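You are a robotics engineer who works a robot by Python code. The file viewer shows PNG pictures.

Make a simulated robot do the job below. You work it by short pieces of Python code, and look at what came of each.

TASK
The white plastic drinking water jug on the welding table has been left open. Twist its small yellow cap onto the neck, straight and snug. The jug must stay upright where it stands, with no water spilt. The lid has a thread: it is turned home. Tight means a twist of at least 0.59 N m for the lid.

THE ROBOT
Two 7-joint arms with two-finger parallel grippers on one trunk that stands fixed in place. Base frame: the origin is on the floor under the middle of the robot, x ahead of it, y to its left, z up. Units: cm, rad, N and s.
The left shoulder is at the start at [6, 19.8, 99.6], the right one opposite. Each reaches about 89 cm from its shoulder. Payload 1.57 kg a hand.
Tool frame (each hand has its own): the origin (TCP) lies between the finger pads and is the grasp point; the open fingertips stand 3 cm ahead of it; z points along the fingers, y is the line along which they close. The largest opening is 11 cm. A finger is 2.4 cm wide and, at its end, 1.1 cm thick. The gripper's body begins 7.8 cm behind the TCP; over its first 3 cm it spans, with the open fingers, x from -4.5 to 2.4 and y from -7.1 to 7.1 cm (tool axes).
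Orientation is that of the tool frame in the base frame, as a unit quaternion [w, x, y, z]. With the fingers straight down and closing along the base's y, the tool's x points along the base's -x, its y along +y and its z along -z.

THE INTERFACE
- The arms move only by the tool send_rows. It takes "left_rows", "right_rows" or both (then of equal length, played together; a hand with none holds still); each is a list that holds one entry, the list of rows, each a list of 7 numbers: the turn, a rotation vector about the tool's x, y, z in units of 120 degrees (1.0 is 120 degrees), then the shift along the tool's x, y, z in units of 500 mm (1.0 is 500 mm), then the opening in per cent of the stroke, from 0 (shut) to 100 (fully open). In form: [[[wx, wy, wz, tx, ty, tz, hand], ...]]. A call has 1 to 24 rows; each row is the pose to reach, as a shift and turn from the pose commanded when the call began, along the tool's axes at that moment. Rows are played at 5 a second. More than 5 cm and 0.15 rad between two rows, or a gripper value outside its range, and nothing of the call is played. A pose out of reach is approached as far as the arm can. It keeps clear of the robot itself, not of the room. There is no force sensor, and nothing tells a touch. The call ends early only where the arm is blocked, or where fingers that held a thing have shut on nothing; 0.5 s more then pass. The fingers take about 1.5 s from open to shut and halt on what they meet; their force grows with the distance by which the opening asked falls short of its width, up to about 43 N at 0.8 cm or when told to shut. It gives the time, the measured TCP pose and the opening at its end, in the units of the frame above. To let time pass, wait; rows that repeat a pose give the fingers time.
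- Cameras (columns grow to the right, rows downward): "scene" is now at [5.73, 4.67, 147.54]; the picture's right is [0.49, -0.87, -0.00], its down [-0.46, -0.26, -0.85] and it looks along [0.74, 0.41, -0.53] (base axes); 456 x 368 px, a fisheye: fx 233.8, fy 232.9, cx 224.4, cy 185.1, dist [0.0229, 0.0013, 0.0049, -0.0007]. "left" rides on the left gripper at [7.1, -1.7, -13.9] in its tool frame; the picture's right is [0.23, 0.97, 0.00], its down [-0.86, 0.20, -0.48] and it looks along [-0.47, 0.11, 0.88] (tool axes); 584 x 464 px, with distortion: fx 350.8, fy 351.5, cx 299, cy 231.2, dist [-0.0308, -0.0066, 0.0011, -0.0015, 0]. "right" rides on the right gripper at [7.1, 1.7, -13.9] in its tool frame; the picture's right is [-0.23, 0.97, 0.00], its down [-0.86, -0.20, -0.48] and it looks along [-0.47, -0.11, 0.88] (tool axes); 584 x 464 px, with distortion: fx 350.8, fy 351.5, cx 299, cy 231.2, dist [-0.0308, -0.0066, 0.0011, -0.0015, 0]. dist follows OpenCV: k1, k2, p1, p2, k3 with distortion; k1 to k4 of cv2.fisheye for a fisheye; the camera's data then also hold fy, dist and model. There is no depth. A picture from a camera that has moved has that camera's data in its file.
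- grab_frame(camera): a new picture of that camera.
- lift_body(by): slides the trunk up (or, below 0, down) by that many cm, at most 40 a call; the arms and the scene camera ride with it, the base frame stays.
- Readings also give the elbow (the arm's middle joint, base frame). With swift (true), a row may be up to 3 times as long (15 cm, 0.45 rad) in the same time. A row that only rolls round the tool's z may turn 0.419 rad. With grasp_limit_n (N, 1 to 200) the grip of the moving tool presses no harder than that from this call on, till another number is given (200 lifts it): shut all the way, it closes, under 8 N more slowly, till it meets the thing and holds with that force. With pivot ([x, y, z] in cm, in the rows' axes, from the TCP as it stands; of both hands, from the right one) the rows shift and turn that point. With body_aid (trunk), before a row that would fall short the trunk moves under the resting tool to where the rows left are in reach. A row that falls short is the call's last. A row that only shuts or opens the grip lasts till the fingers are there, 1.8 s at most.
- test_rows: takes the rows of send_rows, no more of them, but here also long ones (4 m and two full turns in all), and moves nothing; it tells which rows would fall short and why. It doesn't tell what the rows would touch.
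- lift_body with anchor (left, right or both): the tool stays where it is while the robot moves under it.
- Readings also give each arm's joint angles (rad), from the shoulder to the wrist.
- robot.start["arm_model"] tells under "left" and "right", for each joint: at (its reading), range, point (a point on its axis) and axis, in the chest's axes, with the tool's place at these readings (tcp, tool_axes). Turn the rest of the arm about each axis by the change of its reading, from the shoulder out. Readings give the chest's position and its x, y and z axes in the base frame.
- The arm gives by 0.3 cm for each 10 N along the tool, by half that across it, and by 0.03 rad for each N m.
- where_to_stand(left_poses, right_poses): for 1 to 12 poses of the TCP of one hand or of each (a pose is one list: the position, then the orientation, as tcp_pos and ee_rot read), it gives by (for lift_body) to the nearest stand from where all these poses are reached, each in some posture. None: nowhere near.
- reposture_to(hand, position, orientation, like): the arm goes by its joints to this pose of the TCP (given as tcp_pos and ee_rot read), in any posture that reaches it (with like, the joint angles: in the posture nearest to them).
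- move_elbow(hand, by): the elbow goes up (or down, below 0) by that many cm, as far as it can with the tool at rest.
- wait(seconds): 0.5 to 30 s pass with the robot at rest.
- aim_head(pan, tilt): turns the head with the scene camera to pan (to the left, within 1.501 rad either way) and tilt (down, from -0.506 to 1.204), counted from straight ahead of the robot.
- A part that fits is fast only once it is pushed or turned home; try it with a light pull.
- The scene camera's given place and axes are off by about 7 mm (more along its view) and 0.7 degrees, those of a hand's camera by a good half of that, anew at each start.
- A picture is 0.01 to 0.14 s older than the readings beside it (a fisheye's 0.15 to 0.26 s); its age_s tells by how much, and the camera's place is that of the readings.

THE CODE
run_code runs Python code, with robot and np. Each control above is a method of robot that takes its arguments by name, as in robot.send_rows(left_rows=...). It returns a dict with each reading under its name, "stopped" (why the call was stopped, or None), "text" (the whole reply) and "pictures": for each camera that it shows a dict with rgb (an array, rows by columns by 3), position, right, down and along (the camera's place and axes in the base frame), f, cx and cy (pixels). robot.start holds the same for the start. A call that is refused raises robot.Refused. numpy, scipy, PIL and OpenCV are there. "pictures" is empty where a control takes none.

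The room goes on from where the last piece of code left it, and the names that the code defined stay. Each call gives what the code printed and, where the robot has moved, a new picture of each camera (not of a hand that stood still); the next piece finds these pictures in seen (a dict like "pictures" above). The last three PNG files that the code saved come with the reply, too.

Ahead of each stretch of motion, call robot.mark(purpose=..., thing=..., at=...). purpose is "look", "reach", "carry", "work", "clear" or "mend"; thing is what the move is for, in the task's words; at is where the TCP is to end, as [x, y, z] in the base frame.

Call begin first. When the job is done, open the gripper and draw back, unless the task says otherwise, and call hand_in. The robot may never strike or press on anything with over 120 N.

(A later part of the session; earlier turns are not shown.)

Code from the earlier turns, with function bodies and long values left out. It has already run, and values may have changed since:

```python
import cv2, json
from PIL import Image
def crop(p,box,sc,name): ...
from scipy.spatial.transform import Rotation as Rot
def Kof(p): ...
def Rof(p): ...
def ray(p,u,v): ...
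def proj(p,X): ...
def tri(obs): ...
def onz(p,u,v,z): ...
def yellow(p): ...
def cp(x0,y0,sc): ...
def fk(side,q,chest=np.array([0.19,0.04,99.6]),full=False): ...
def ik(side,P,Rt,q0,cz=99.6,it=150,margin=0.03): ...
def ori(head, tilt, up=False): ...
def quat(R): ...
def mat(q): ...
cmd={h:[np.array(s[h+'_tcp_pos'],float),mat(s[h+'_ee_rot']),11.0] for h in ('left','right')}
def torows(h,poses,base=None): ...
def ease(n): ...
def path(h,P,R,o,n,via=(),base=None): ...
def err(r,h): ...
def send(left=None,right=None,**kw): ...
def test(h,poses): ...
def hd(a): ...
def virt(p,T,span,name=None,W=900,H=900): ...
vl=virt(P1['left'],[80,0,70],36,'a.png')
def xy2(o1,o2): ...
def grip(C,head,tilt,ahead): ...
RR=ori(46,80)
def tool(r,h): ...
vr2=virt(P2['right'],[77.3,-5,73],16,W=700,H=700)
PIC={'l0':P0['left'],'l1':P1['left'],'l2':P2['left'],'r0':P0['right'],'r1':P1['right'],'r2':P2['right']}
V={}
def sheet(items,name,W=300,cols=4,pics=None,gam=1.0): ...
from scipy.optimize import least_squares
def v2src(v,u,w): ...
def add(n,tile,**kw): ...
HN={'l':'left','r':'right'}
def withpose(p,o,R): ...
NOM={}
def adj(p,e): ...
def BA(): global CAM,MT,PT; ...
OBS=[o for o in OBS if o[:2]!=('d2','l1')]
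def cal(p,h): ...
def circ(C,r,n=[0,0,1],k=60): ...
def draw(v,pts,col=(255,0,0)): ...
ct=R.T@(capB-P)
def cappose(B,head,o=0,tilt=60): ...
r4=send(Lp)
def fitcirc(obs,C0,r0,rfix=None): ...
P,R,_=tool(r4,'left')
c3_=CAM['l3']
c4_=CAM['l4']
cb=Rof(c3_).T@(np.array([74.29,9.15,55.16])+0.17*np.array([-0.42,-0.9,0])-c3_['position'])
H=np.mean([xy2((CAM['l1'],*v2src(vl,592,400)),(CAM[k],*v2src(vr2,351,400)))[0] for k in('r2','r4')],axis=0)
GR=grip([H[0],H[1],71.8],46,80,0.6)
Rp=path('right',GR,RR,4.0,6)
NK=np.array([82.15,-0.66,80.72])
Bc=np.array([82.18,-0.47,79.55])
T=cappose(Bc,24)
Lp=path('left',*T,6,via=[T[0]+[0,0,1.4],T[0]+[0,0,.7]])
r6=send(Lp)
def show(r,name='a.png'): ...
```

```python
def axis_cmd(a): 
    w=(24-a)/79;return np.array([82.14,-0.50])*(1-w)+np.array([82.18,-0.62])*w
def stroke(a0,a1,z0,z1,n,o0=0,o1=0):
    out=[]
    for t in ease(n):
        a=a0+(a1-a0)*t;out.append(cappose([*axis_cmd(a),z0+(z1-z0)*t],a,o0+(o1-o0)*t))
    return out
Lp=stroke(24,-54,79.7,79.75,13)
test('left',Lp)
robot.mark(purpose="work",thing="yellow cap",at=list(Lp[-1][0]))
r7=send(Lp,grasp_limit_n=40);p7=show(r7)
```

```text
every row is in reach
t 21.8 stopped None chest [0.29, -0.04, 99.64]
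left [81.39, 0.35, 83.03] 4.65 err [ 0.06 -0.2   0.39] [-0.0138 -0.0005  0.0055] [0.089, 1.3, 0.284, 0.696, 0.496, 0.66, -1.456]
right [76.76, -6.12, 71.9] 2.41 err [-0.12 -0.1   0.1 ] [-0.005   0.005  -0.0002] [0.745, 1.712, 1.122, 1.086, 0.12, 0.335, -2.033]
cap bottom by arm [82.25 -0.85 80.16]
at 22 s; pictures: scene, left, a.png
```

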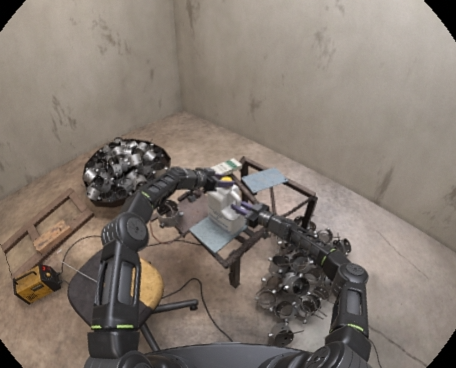

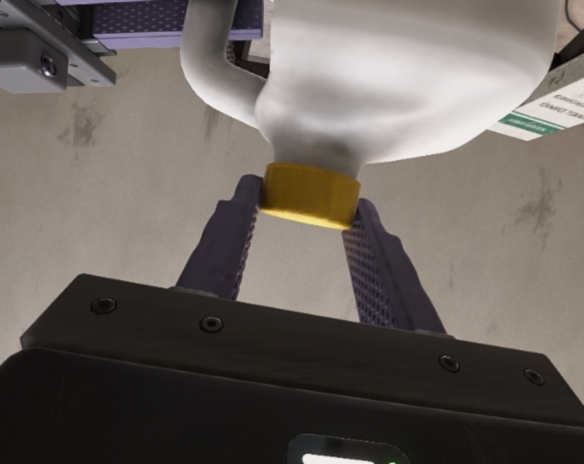

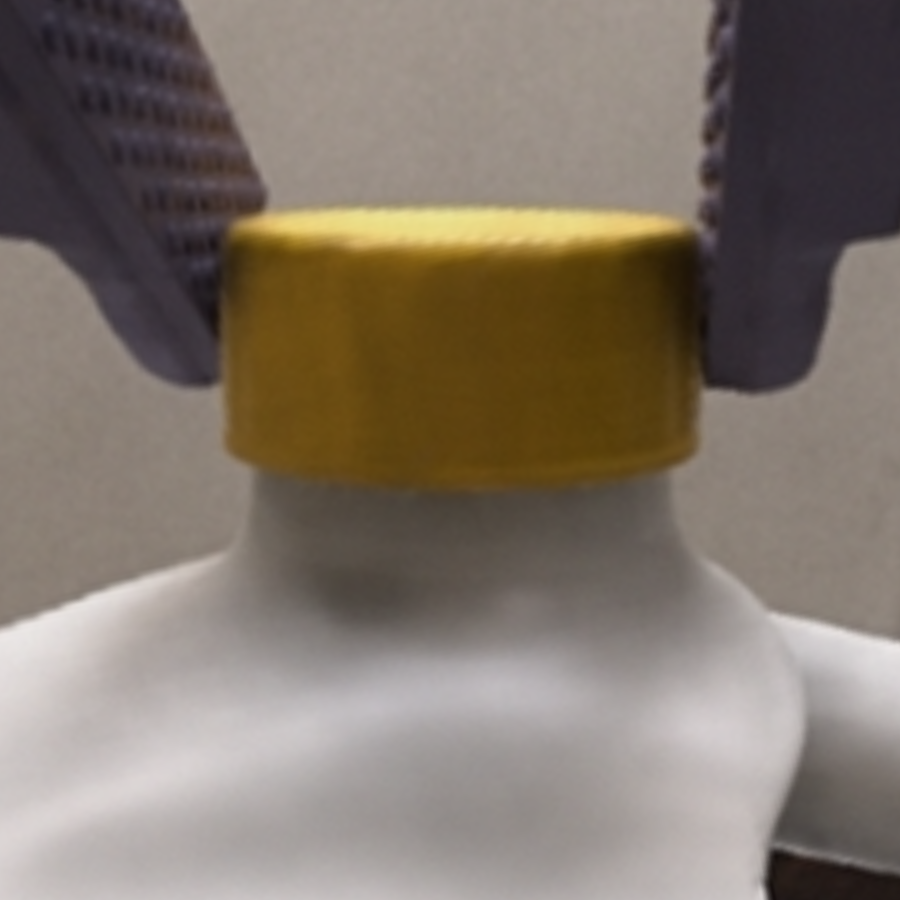

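```python
def back(a0,a1,z1):
    P,R,_=cmd['left'];z0=(P+R@ct)[2]
    Lp=[(P,R,6.4)]+stroke(a0,a1,z0,z1,13,6.4,6.4)
    robot.mark(purpose="reach",thing="yellow cap",at=list(Lp[-1][0]))
    return Lp
Lp=back(-54,24,79.7);test('left',Lp)
r8=send(Lp);p8=show(r8)
```

```text
every row is in reach
t 26.0 stopped None chest [0.2, -0.08, 99.71]
left [80.8, -1.09, 82.83] 6.44 err [-0.02 -0.    0.24] [-0.0012  0.0026 -0.0028] [-0.351, 1.44, 0.241, 0.714, 1.37, -0.993, -1.461]
right [76.76, -6.15, 71.9] 2.41 err [-0.12 -0.13  0.1 ] [-0.0025  0.003   0.0011] [0.747, 1.719, 1.126, 1.079, 0.119, 0.342, -2.039]
cap bottom by arm [82.11 -0.51 79.94]
at 26 s; pictures: scene, left, a.png
```

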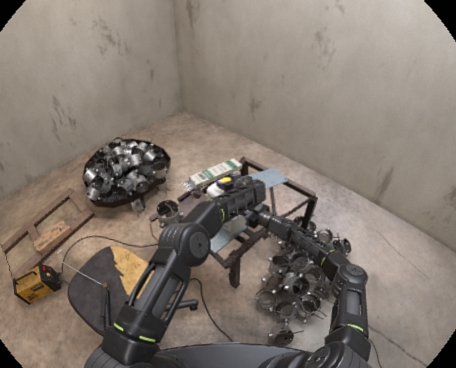

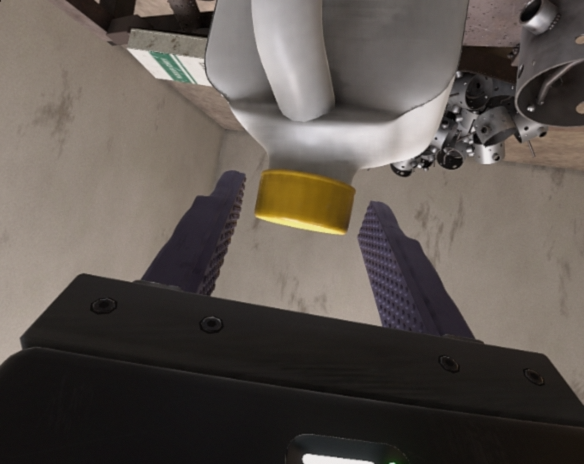

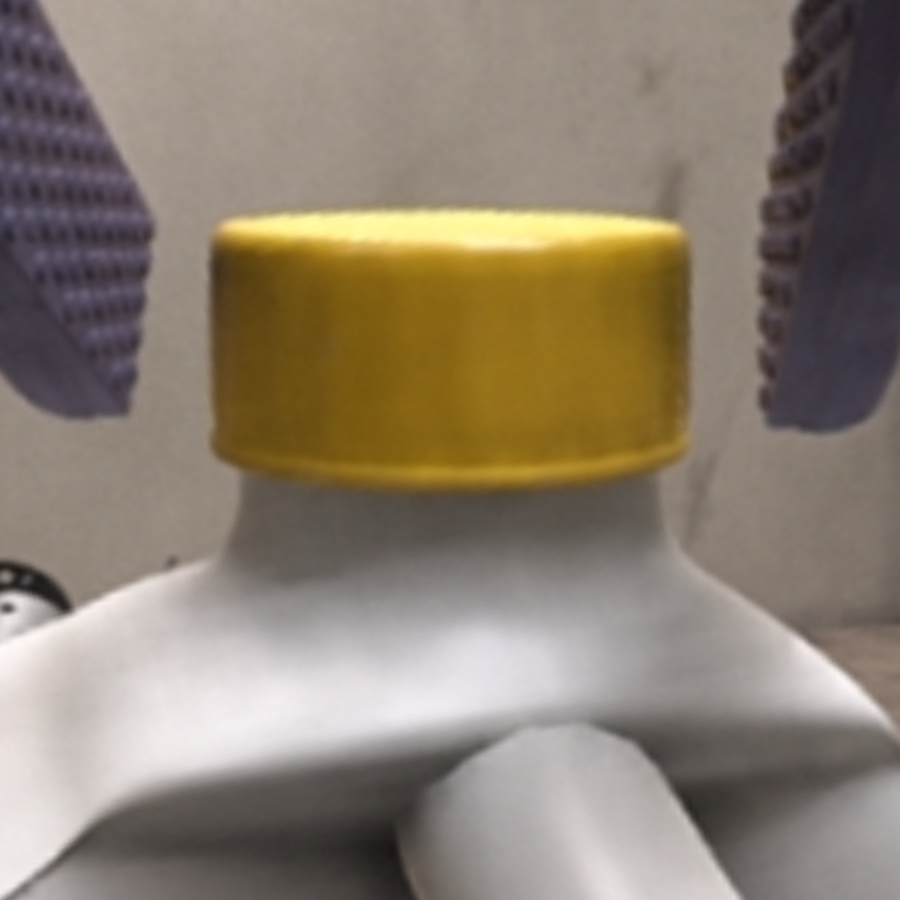

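```python
def axis_cmd(a): 
    w=(24-a)/79;return np.array([82.20,-0.62])*(1-w)+np.array([82.14,-0.54])*w
def turn(z0,z1,a1=-54,n=13):
    Lp=[cappose([*axis_cmd(24),z0],24,6.4)] if np.linalg.norm(cappose([*axis_cmd(24),z0],24)[0]-cmd['left'][0])>.02 else []
    Lp+=[cappose([*axis_cmd(24),z0],24,0)]+stroke(24,a1,z0,z1,n)
    robot.mark(purpose="work",thing="yellow cap",at=list(Lp[-1][0]))
    return Lp
r9=send(turn(79.7,79.6));p9=show(r9)
def fkerr(r,h='left'):
    P,R=fk(h,r[h+'_joint angles']);C=np.array(r['chest axes']).T@np.array([[1,0,-0.0019],[0,1,0],[0.0019,0,1]])
    return Rot.from_matrix(C@R@cmd[h][1].T).as_rotvec().round(4)
print(fkerr(r7),fkerr(r9))
```

```text
t 29.8 stopped None chest [0.19, -0.04, 99.68]
left [81.23, 0.56, 82.68] 4.62 err [-0.06 -0.07  0.19] [-0.0012 -0.0041 -0.0019] [0.089, 1.302, 0.276, 0.698, 0.503, 0.661, -1.471]
right [76.75, -6.11, 71.91] 2.41 err [-0.13 -0.09  0.11] [-0.0065  0.004  -0.005 ] [0.747, 1.716, 1.124, 1.084, 0.119, 0.337, -2.035]
cap bottom by arm [82.09 -0.61 79.8 ]
[-0.0124 -0.0003  0.0028] [-0.0039 -0.0039 -0.0032]
at 30 s; pictures: scene, left, a.png
```

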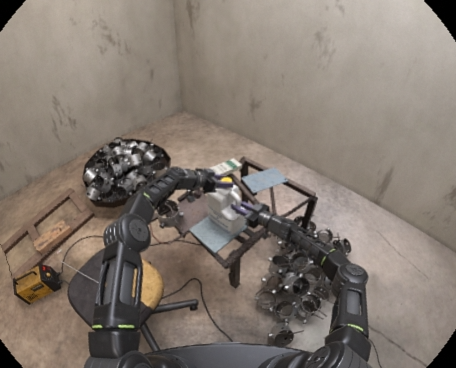

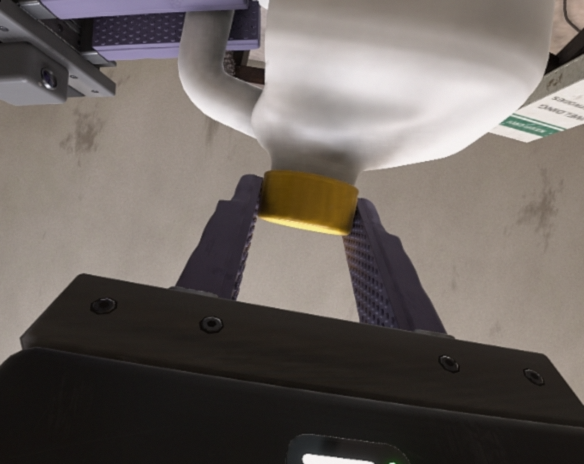

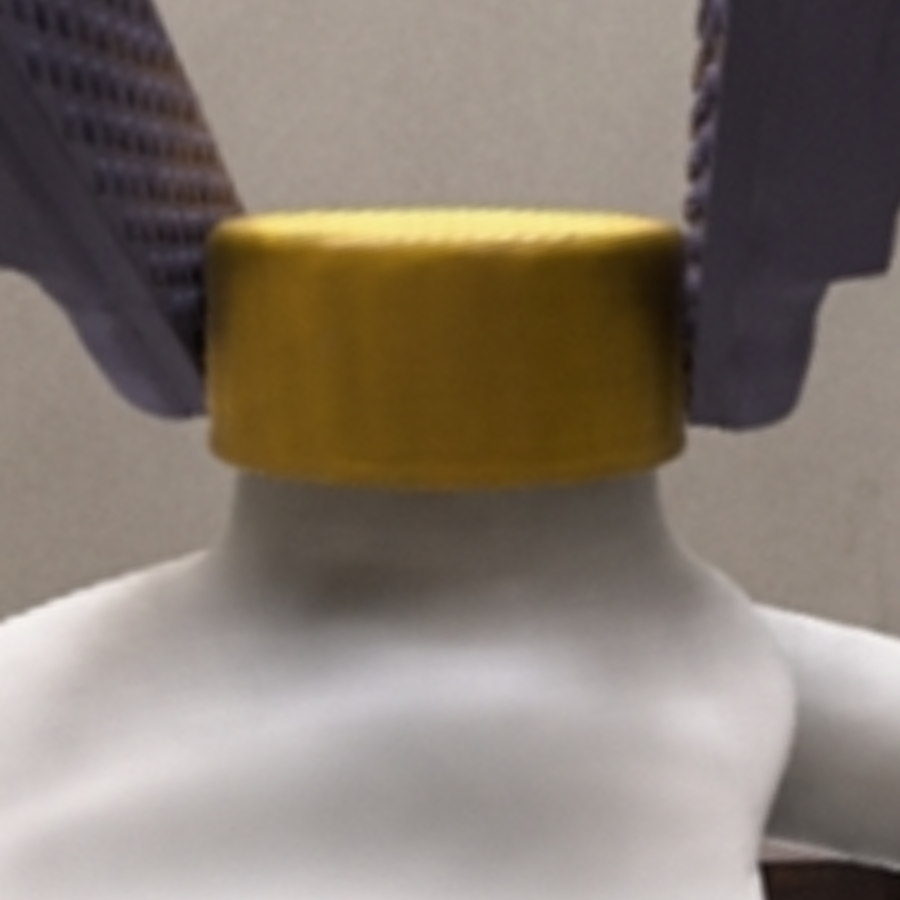

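```python
def shift(a,b,box):
    x0,y0,x1,y1=box;g=lambda im:cv2.GaussianBlur(im,(0,0),3).astype(np.float32)
    m=45;t=g(a)[y0:y1,x0:x1];im=g(b)[y0-m:y1+m,x0-m:x1+m]
    _,q,_,loc=cv2.minMaxLoc(cv2.matchTemplate(im,t,cv2.TM_CCOEFF_NORMED));return np.array(loc)-m
def sink(pa,pb):
    a,b=[virt(cal(p,'l'),NK+[0,0,-.5],11,W=1100,H=900)['rgb'] for p in(pa,pb)]
    print('cap top',shift(a,b,(400,170,760,270)),'cap bottom',shift(a,b,(330,440,800,510)),'shoulder L',shift(a,b,(230,500,380,610)),'shoulder R',shift(a,b,(750,500,980,660)))
sink(p7,p9)
r10=send(back(-54,24,79.7));r11=send(turn(79.7,79.62));p11=show(r11);sink(p9,p11);print(fkerr(r11))
```

```text
cap top [-19  -1] cap bottom [-14   1] shoulder L [-24   0] shoulder R [-8 -6]
t 33.4 stopped None chest [0.22, -0.17, 99.64]
left [80.72, -0.99, 82.68] 6.45 err [-0.16  0.22  0.09] [0.0013 0.0031 0.0008] [-0.361, 1.438, 0.216, 0.714, 1.395, -0.986, -1.461]
right [76.77, -6.15, 71.9] 2.41 err [-0.11 -0.13  0.1 ] [-0.0003  0.0005 -0.0039] [0.749, 1.719, 1.127, 1.084, 0.119, 0.337, -2.04]
t 37.0 stopped None chest [0.23, -0.12, 99.64]
left [81.17, 0.6, 82.4] 4.62 err [-0.12 -0.03 -0.11] [ 0.0016 -0.0025 -0.0007] [0.119, 1.3, 0.351, 0.719, 0.407, 0.635, -1.442]
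right [76.75, -6.12, 71.91] 2.41 err [-0.13 -0.1   0.11] [-0.005   0.005  -0.0002] [0.747, 1.712, 1.122, 1.087, 0.119, 0.333, -2.035]
cap bottom by arm [82.02 -0.56 79.51]
cap top [ 3 15] cap bottom [ 5 14] shoulder L [2 8] shoulder R [9 8]
[ 0.0019 -0.0067  0.0016]
at 37 s; pictures: scene, a.png
```

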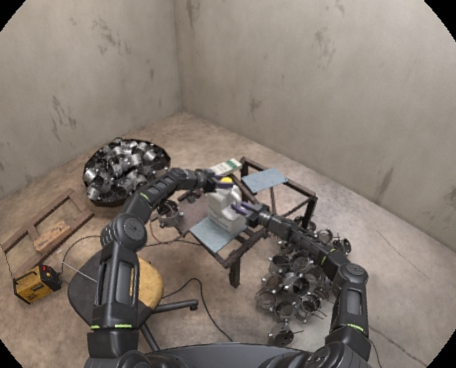

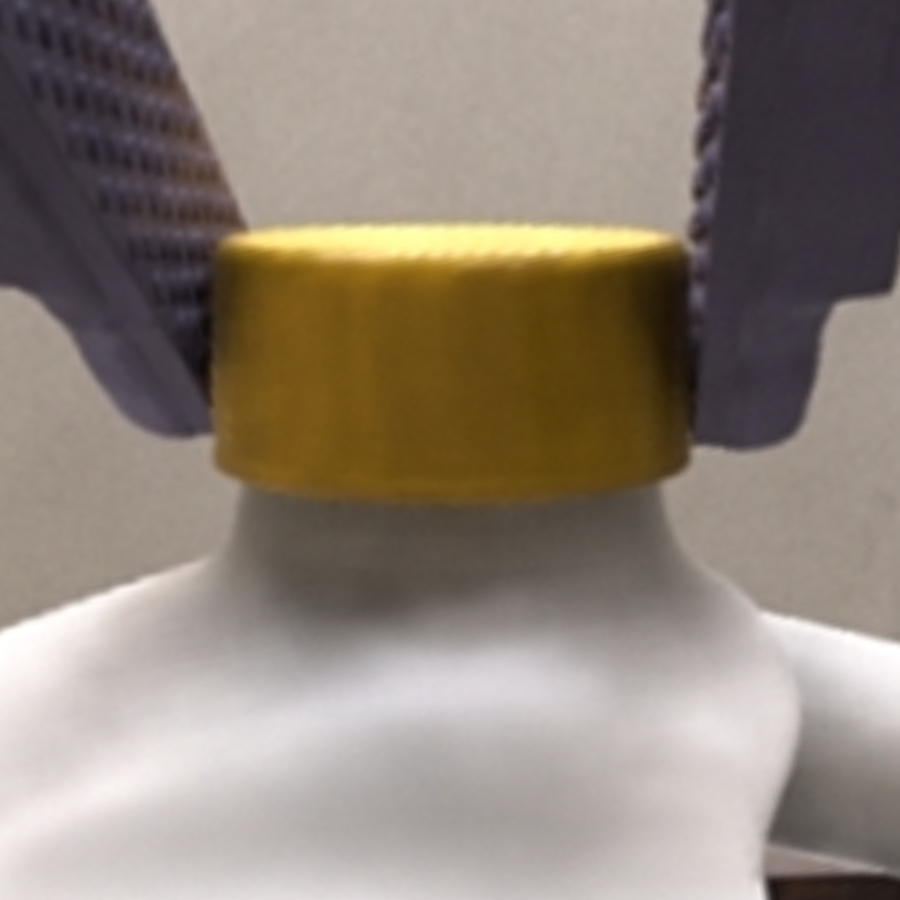

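```python
cmd['left'][0]=cmd['left'][0]+np.array([-0.08,0.1,-0.1])
r12=send(back(-54,24,79.65));p12=show(r12)
```

```text
t 40.7 stopped None chest [0.21, -0.16, 99.6]
left [80.91, -1.38, 82.7] 6.43 err [ 0.03 -0.17  0.16] [-0.0012  0.0015  0.0019] [-0.401, 1.447, 0.115, 0.684, 1.496, -0.955, -1.466]
right [76.77, -6.15, 71.9] 2.41 err [-0.11 -0.13  0.1 ] [-0.0003  0.0005 -0.0039] [0.749, 1.719, 1.127, 1.084, 0.119, 0.337, -2.039]
cap bottom by arm [82.22 -0.79 79.81]
at 41 s; pictures: scene, left, a.png
```

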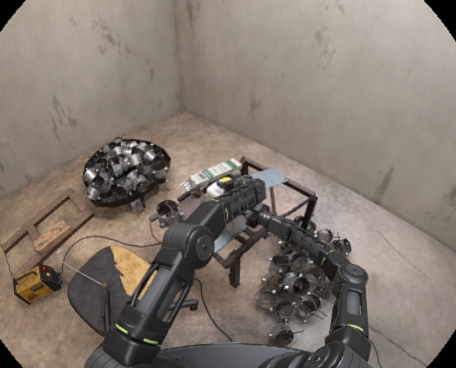

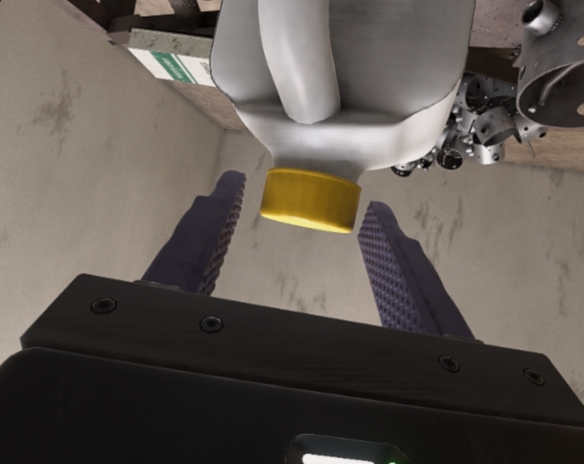

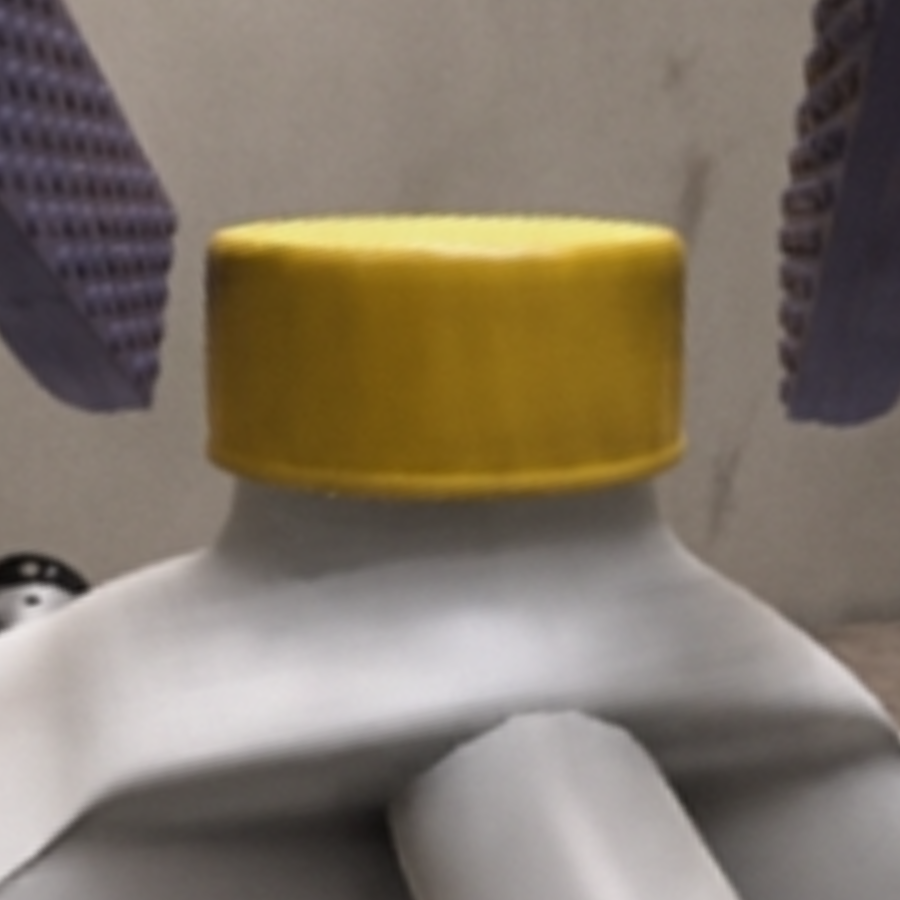

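```python
def load(r):
    y=(err(r,'left')[1][2]+fkerr(r)[2])/2;print('  yaw lag',round(y,4),'right',fkerr(r,'right'));return y
def turn2(z0,z1):
    P,R,_=cmd['left'];zm=(z0+z1)/2
    L2=stroke(-15,-54,zm,z1,7)
    robot.mark(purpose="work",thing="yellow cap",at=list(L2[-1][0]))
    r=send([(P,R,0)]+stroke(24,-15,z0,zm,7))
    if load(r)<0.012 and not r['stopped']:
        r=send(L2);load(r)
    return r
r13=turn2(79.65,79.57);p13=show(r13);sink(p11,p13)
```

```text
t 43.3 stopped None chest [0.18, -0.14, 99.6]
left [80.88, -0.74, 82.72] 4.63 err [ 0.1  -0.53  0.22] [-0.0019  0.0022  0.0292] [-0.19, 1.094, 0.073, 1.239, 0.822, -0.283, -1.15]
right [76.39, -5.67, 71.72] 2.41 err [-0.49  0.35 -0.08] [-0.0037 -0.0006  0.004 ] [0.754, 1.719, 1.127, 1.103, 0.117, 0.326, -2.044]
  yaw lag 0.0298 right [-0.0043 -0.0017  0.0013]
cap bottom by arm [82.28 -1.08 79.83]
cap top [24  4] cap bottom [15  3] shoulder L [16  1] shoulder R [ -5 -21]
at 43 s; pictures: scene, right, left, a.png
```

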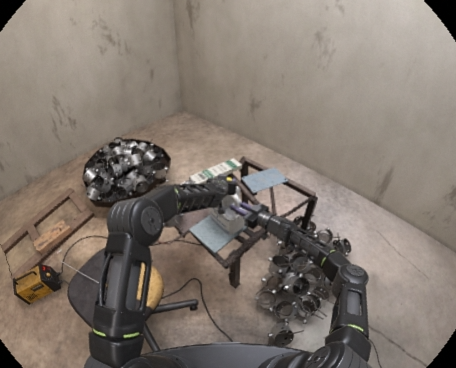

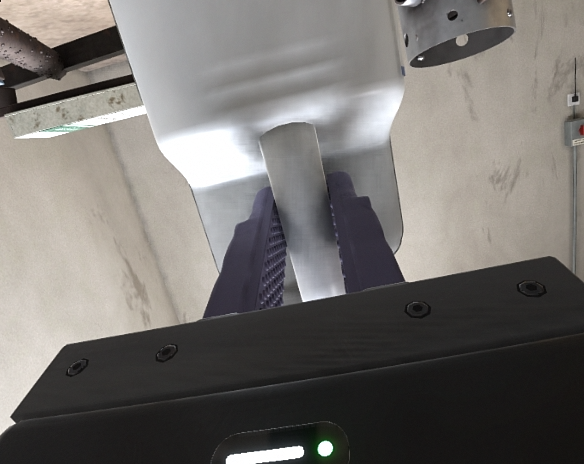

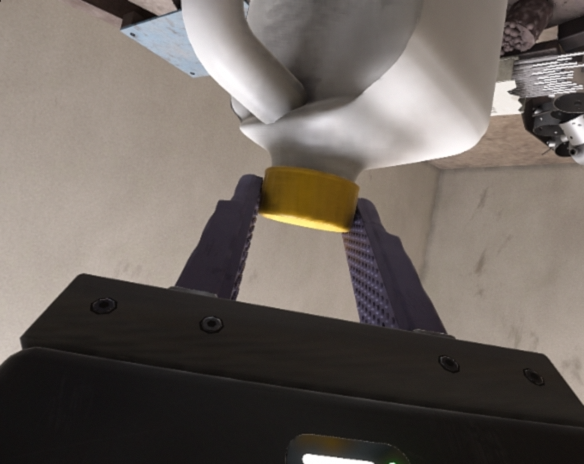

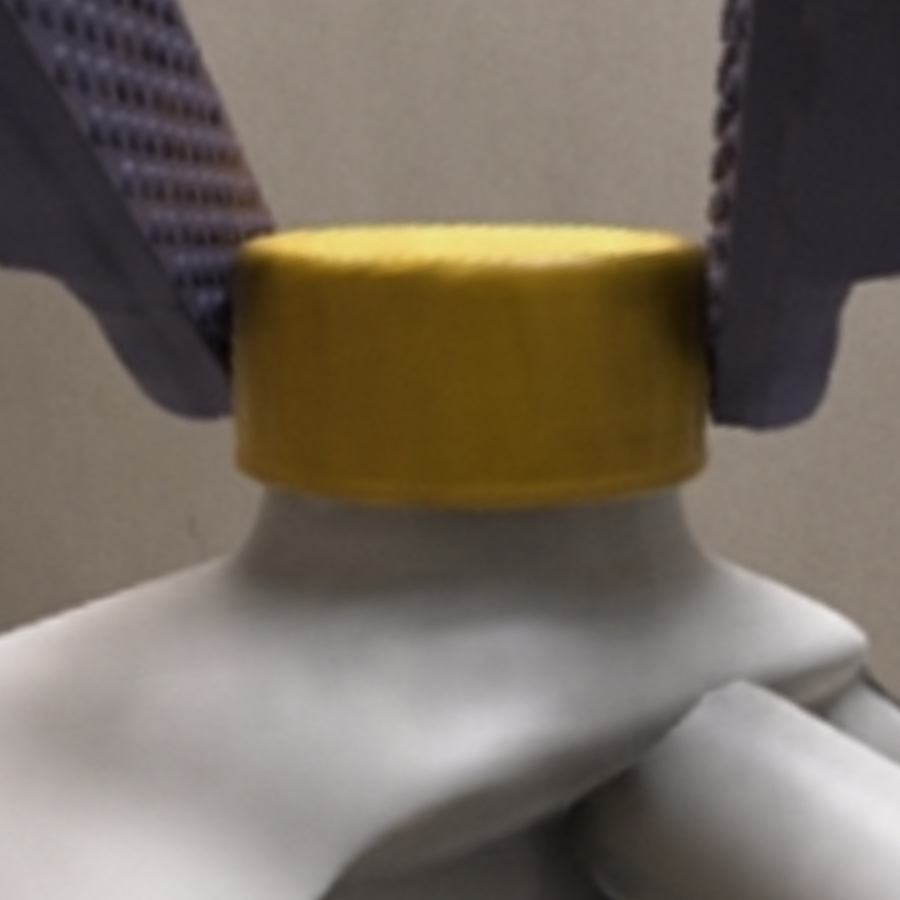

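```python
import time;time.sleep(0.5)
for h in 'lr':
    g=robot.grab_frame(camera=HN[h]);p=g['pictures'][HN[h]]
    R=Rof(p)@Rof(NOM[h]).T;P=p['position']-R@NOM[h]['position']
    print(h,(P-cmd[HN[h]][0]).round(2),Rot.from_matrix(R@cmd[HN[h]][1].T).as_rotvec().round(4))
    if h=='l':virt(cal(p,'l'),NK+[0,0,-2],18,'a.png')
```

```text
l [ 0.12 -0.34  0.18] [0.0001 0.0024 0.027 ]
r [-0.3   0.31 -0.08] [-0.0033  0.0001  0.0041]
at 43 s; pictures: a.png
```

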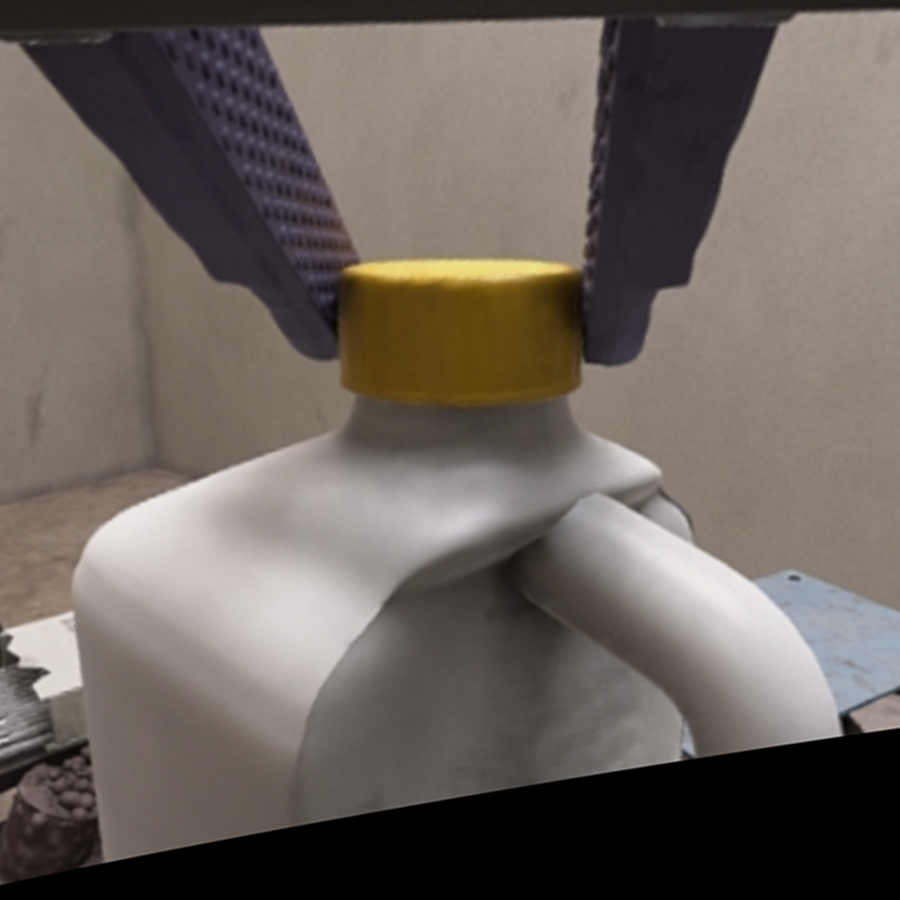

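```python
PL,RLc,_=cmd['left'];PR,RRc,_=cmd['right']
EL=PL-14*RLc[:,2];ER=PR-13*RRc[:,2]
Lp=[(PL,RLc,7.0),(PL,RLc,7.0)]+path('left',EL,RLc,9.0,8,base=(PL,RLc,7.0))
Rp=[(PR,RRc,0),(PR,RRc,5.5)]+path('right',ER,RRc,8.0,8,base=(PR,RRc,5.5))
test('left',Lp);test('right',Rp)
robot.mark(purpose="clear",thing="yellow cap and jug handle",at=list(EL))
r14=send(Lp,Rp)
pl=robot.grab_frame(camera='left')['pictures']['left'];pr=robot.grab_frame(camera='right')['pictures']['right']
a=virt(cal(pl,'l'),NK+[0,0,-8],30,W=720,H=800);b=virt(cal(pr,'r'),NK+[0,0,-11],34,W=720,H=800)
for v in(a,b):draw(v,[NK+[0,0,z] for z in np.arange(0,4,.3)])
Image.fromarray(np.hstack([a['rgb'],b['rgb']])).save('a.png')
```

```text
every row is in reach
every row is in reach
t 47.0 stopped None chest [0.21, -0.07, 99.67]
left [69.08, 2.85, 89.68] 8.87 err [ 0.02 -0.08  0.18] [0.0004 0.0016 0.0047] [-0.059, 0.646, 0.251, 1.868, 0.644, -0.45, -1.011]
right [67.94, -15.26, 74.22] 7.86 err [-0.04 -0.03  0.16] [ 0.0012  0.0042 -0.0042] [1.143, 1.546, 1.112, 1.534, 0.098, 0.318, -2.033]
at 47 s; pictures: scene, right, left, a.png
```

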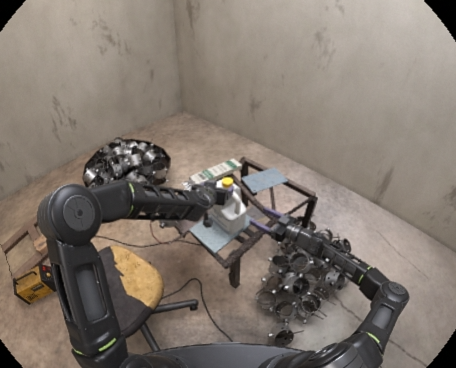

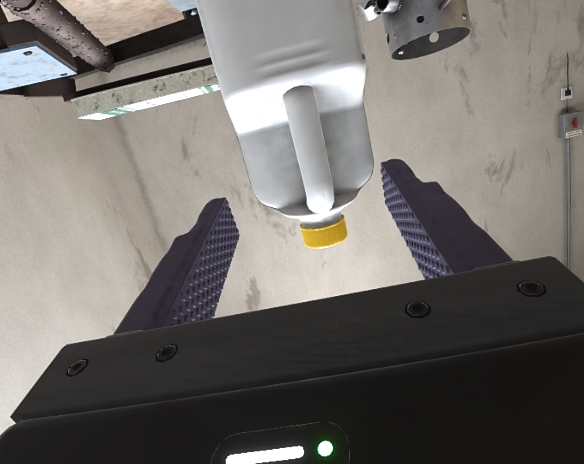

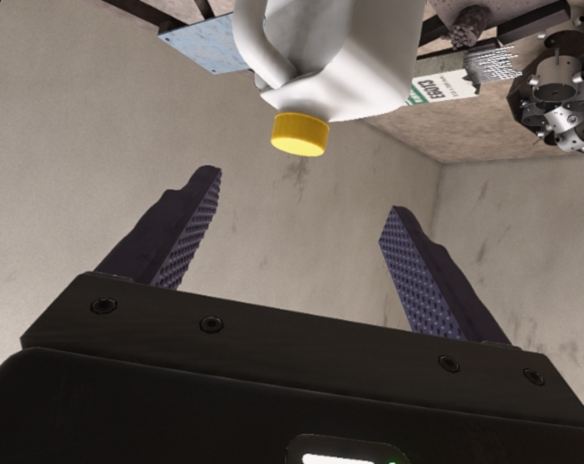

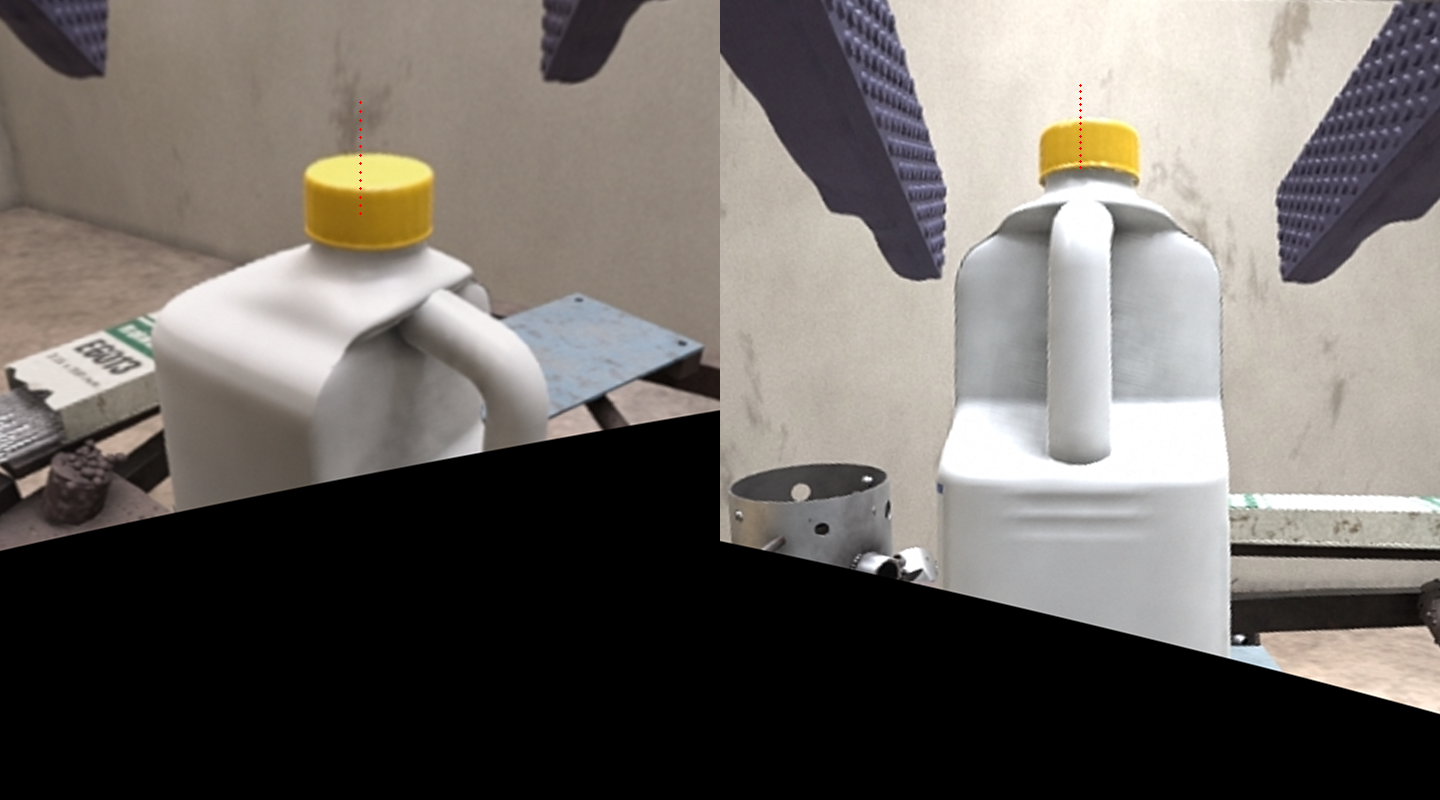

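Request:
hand_in()

```text
Handed in.
```

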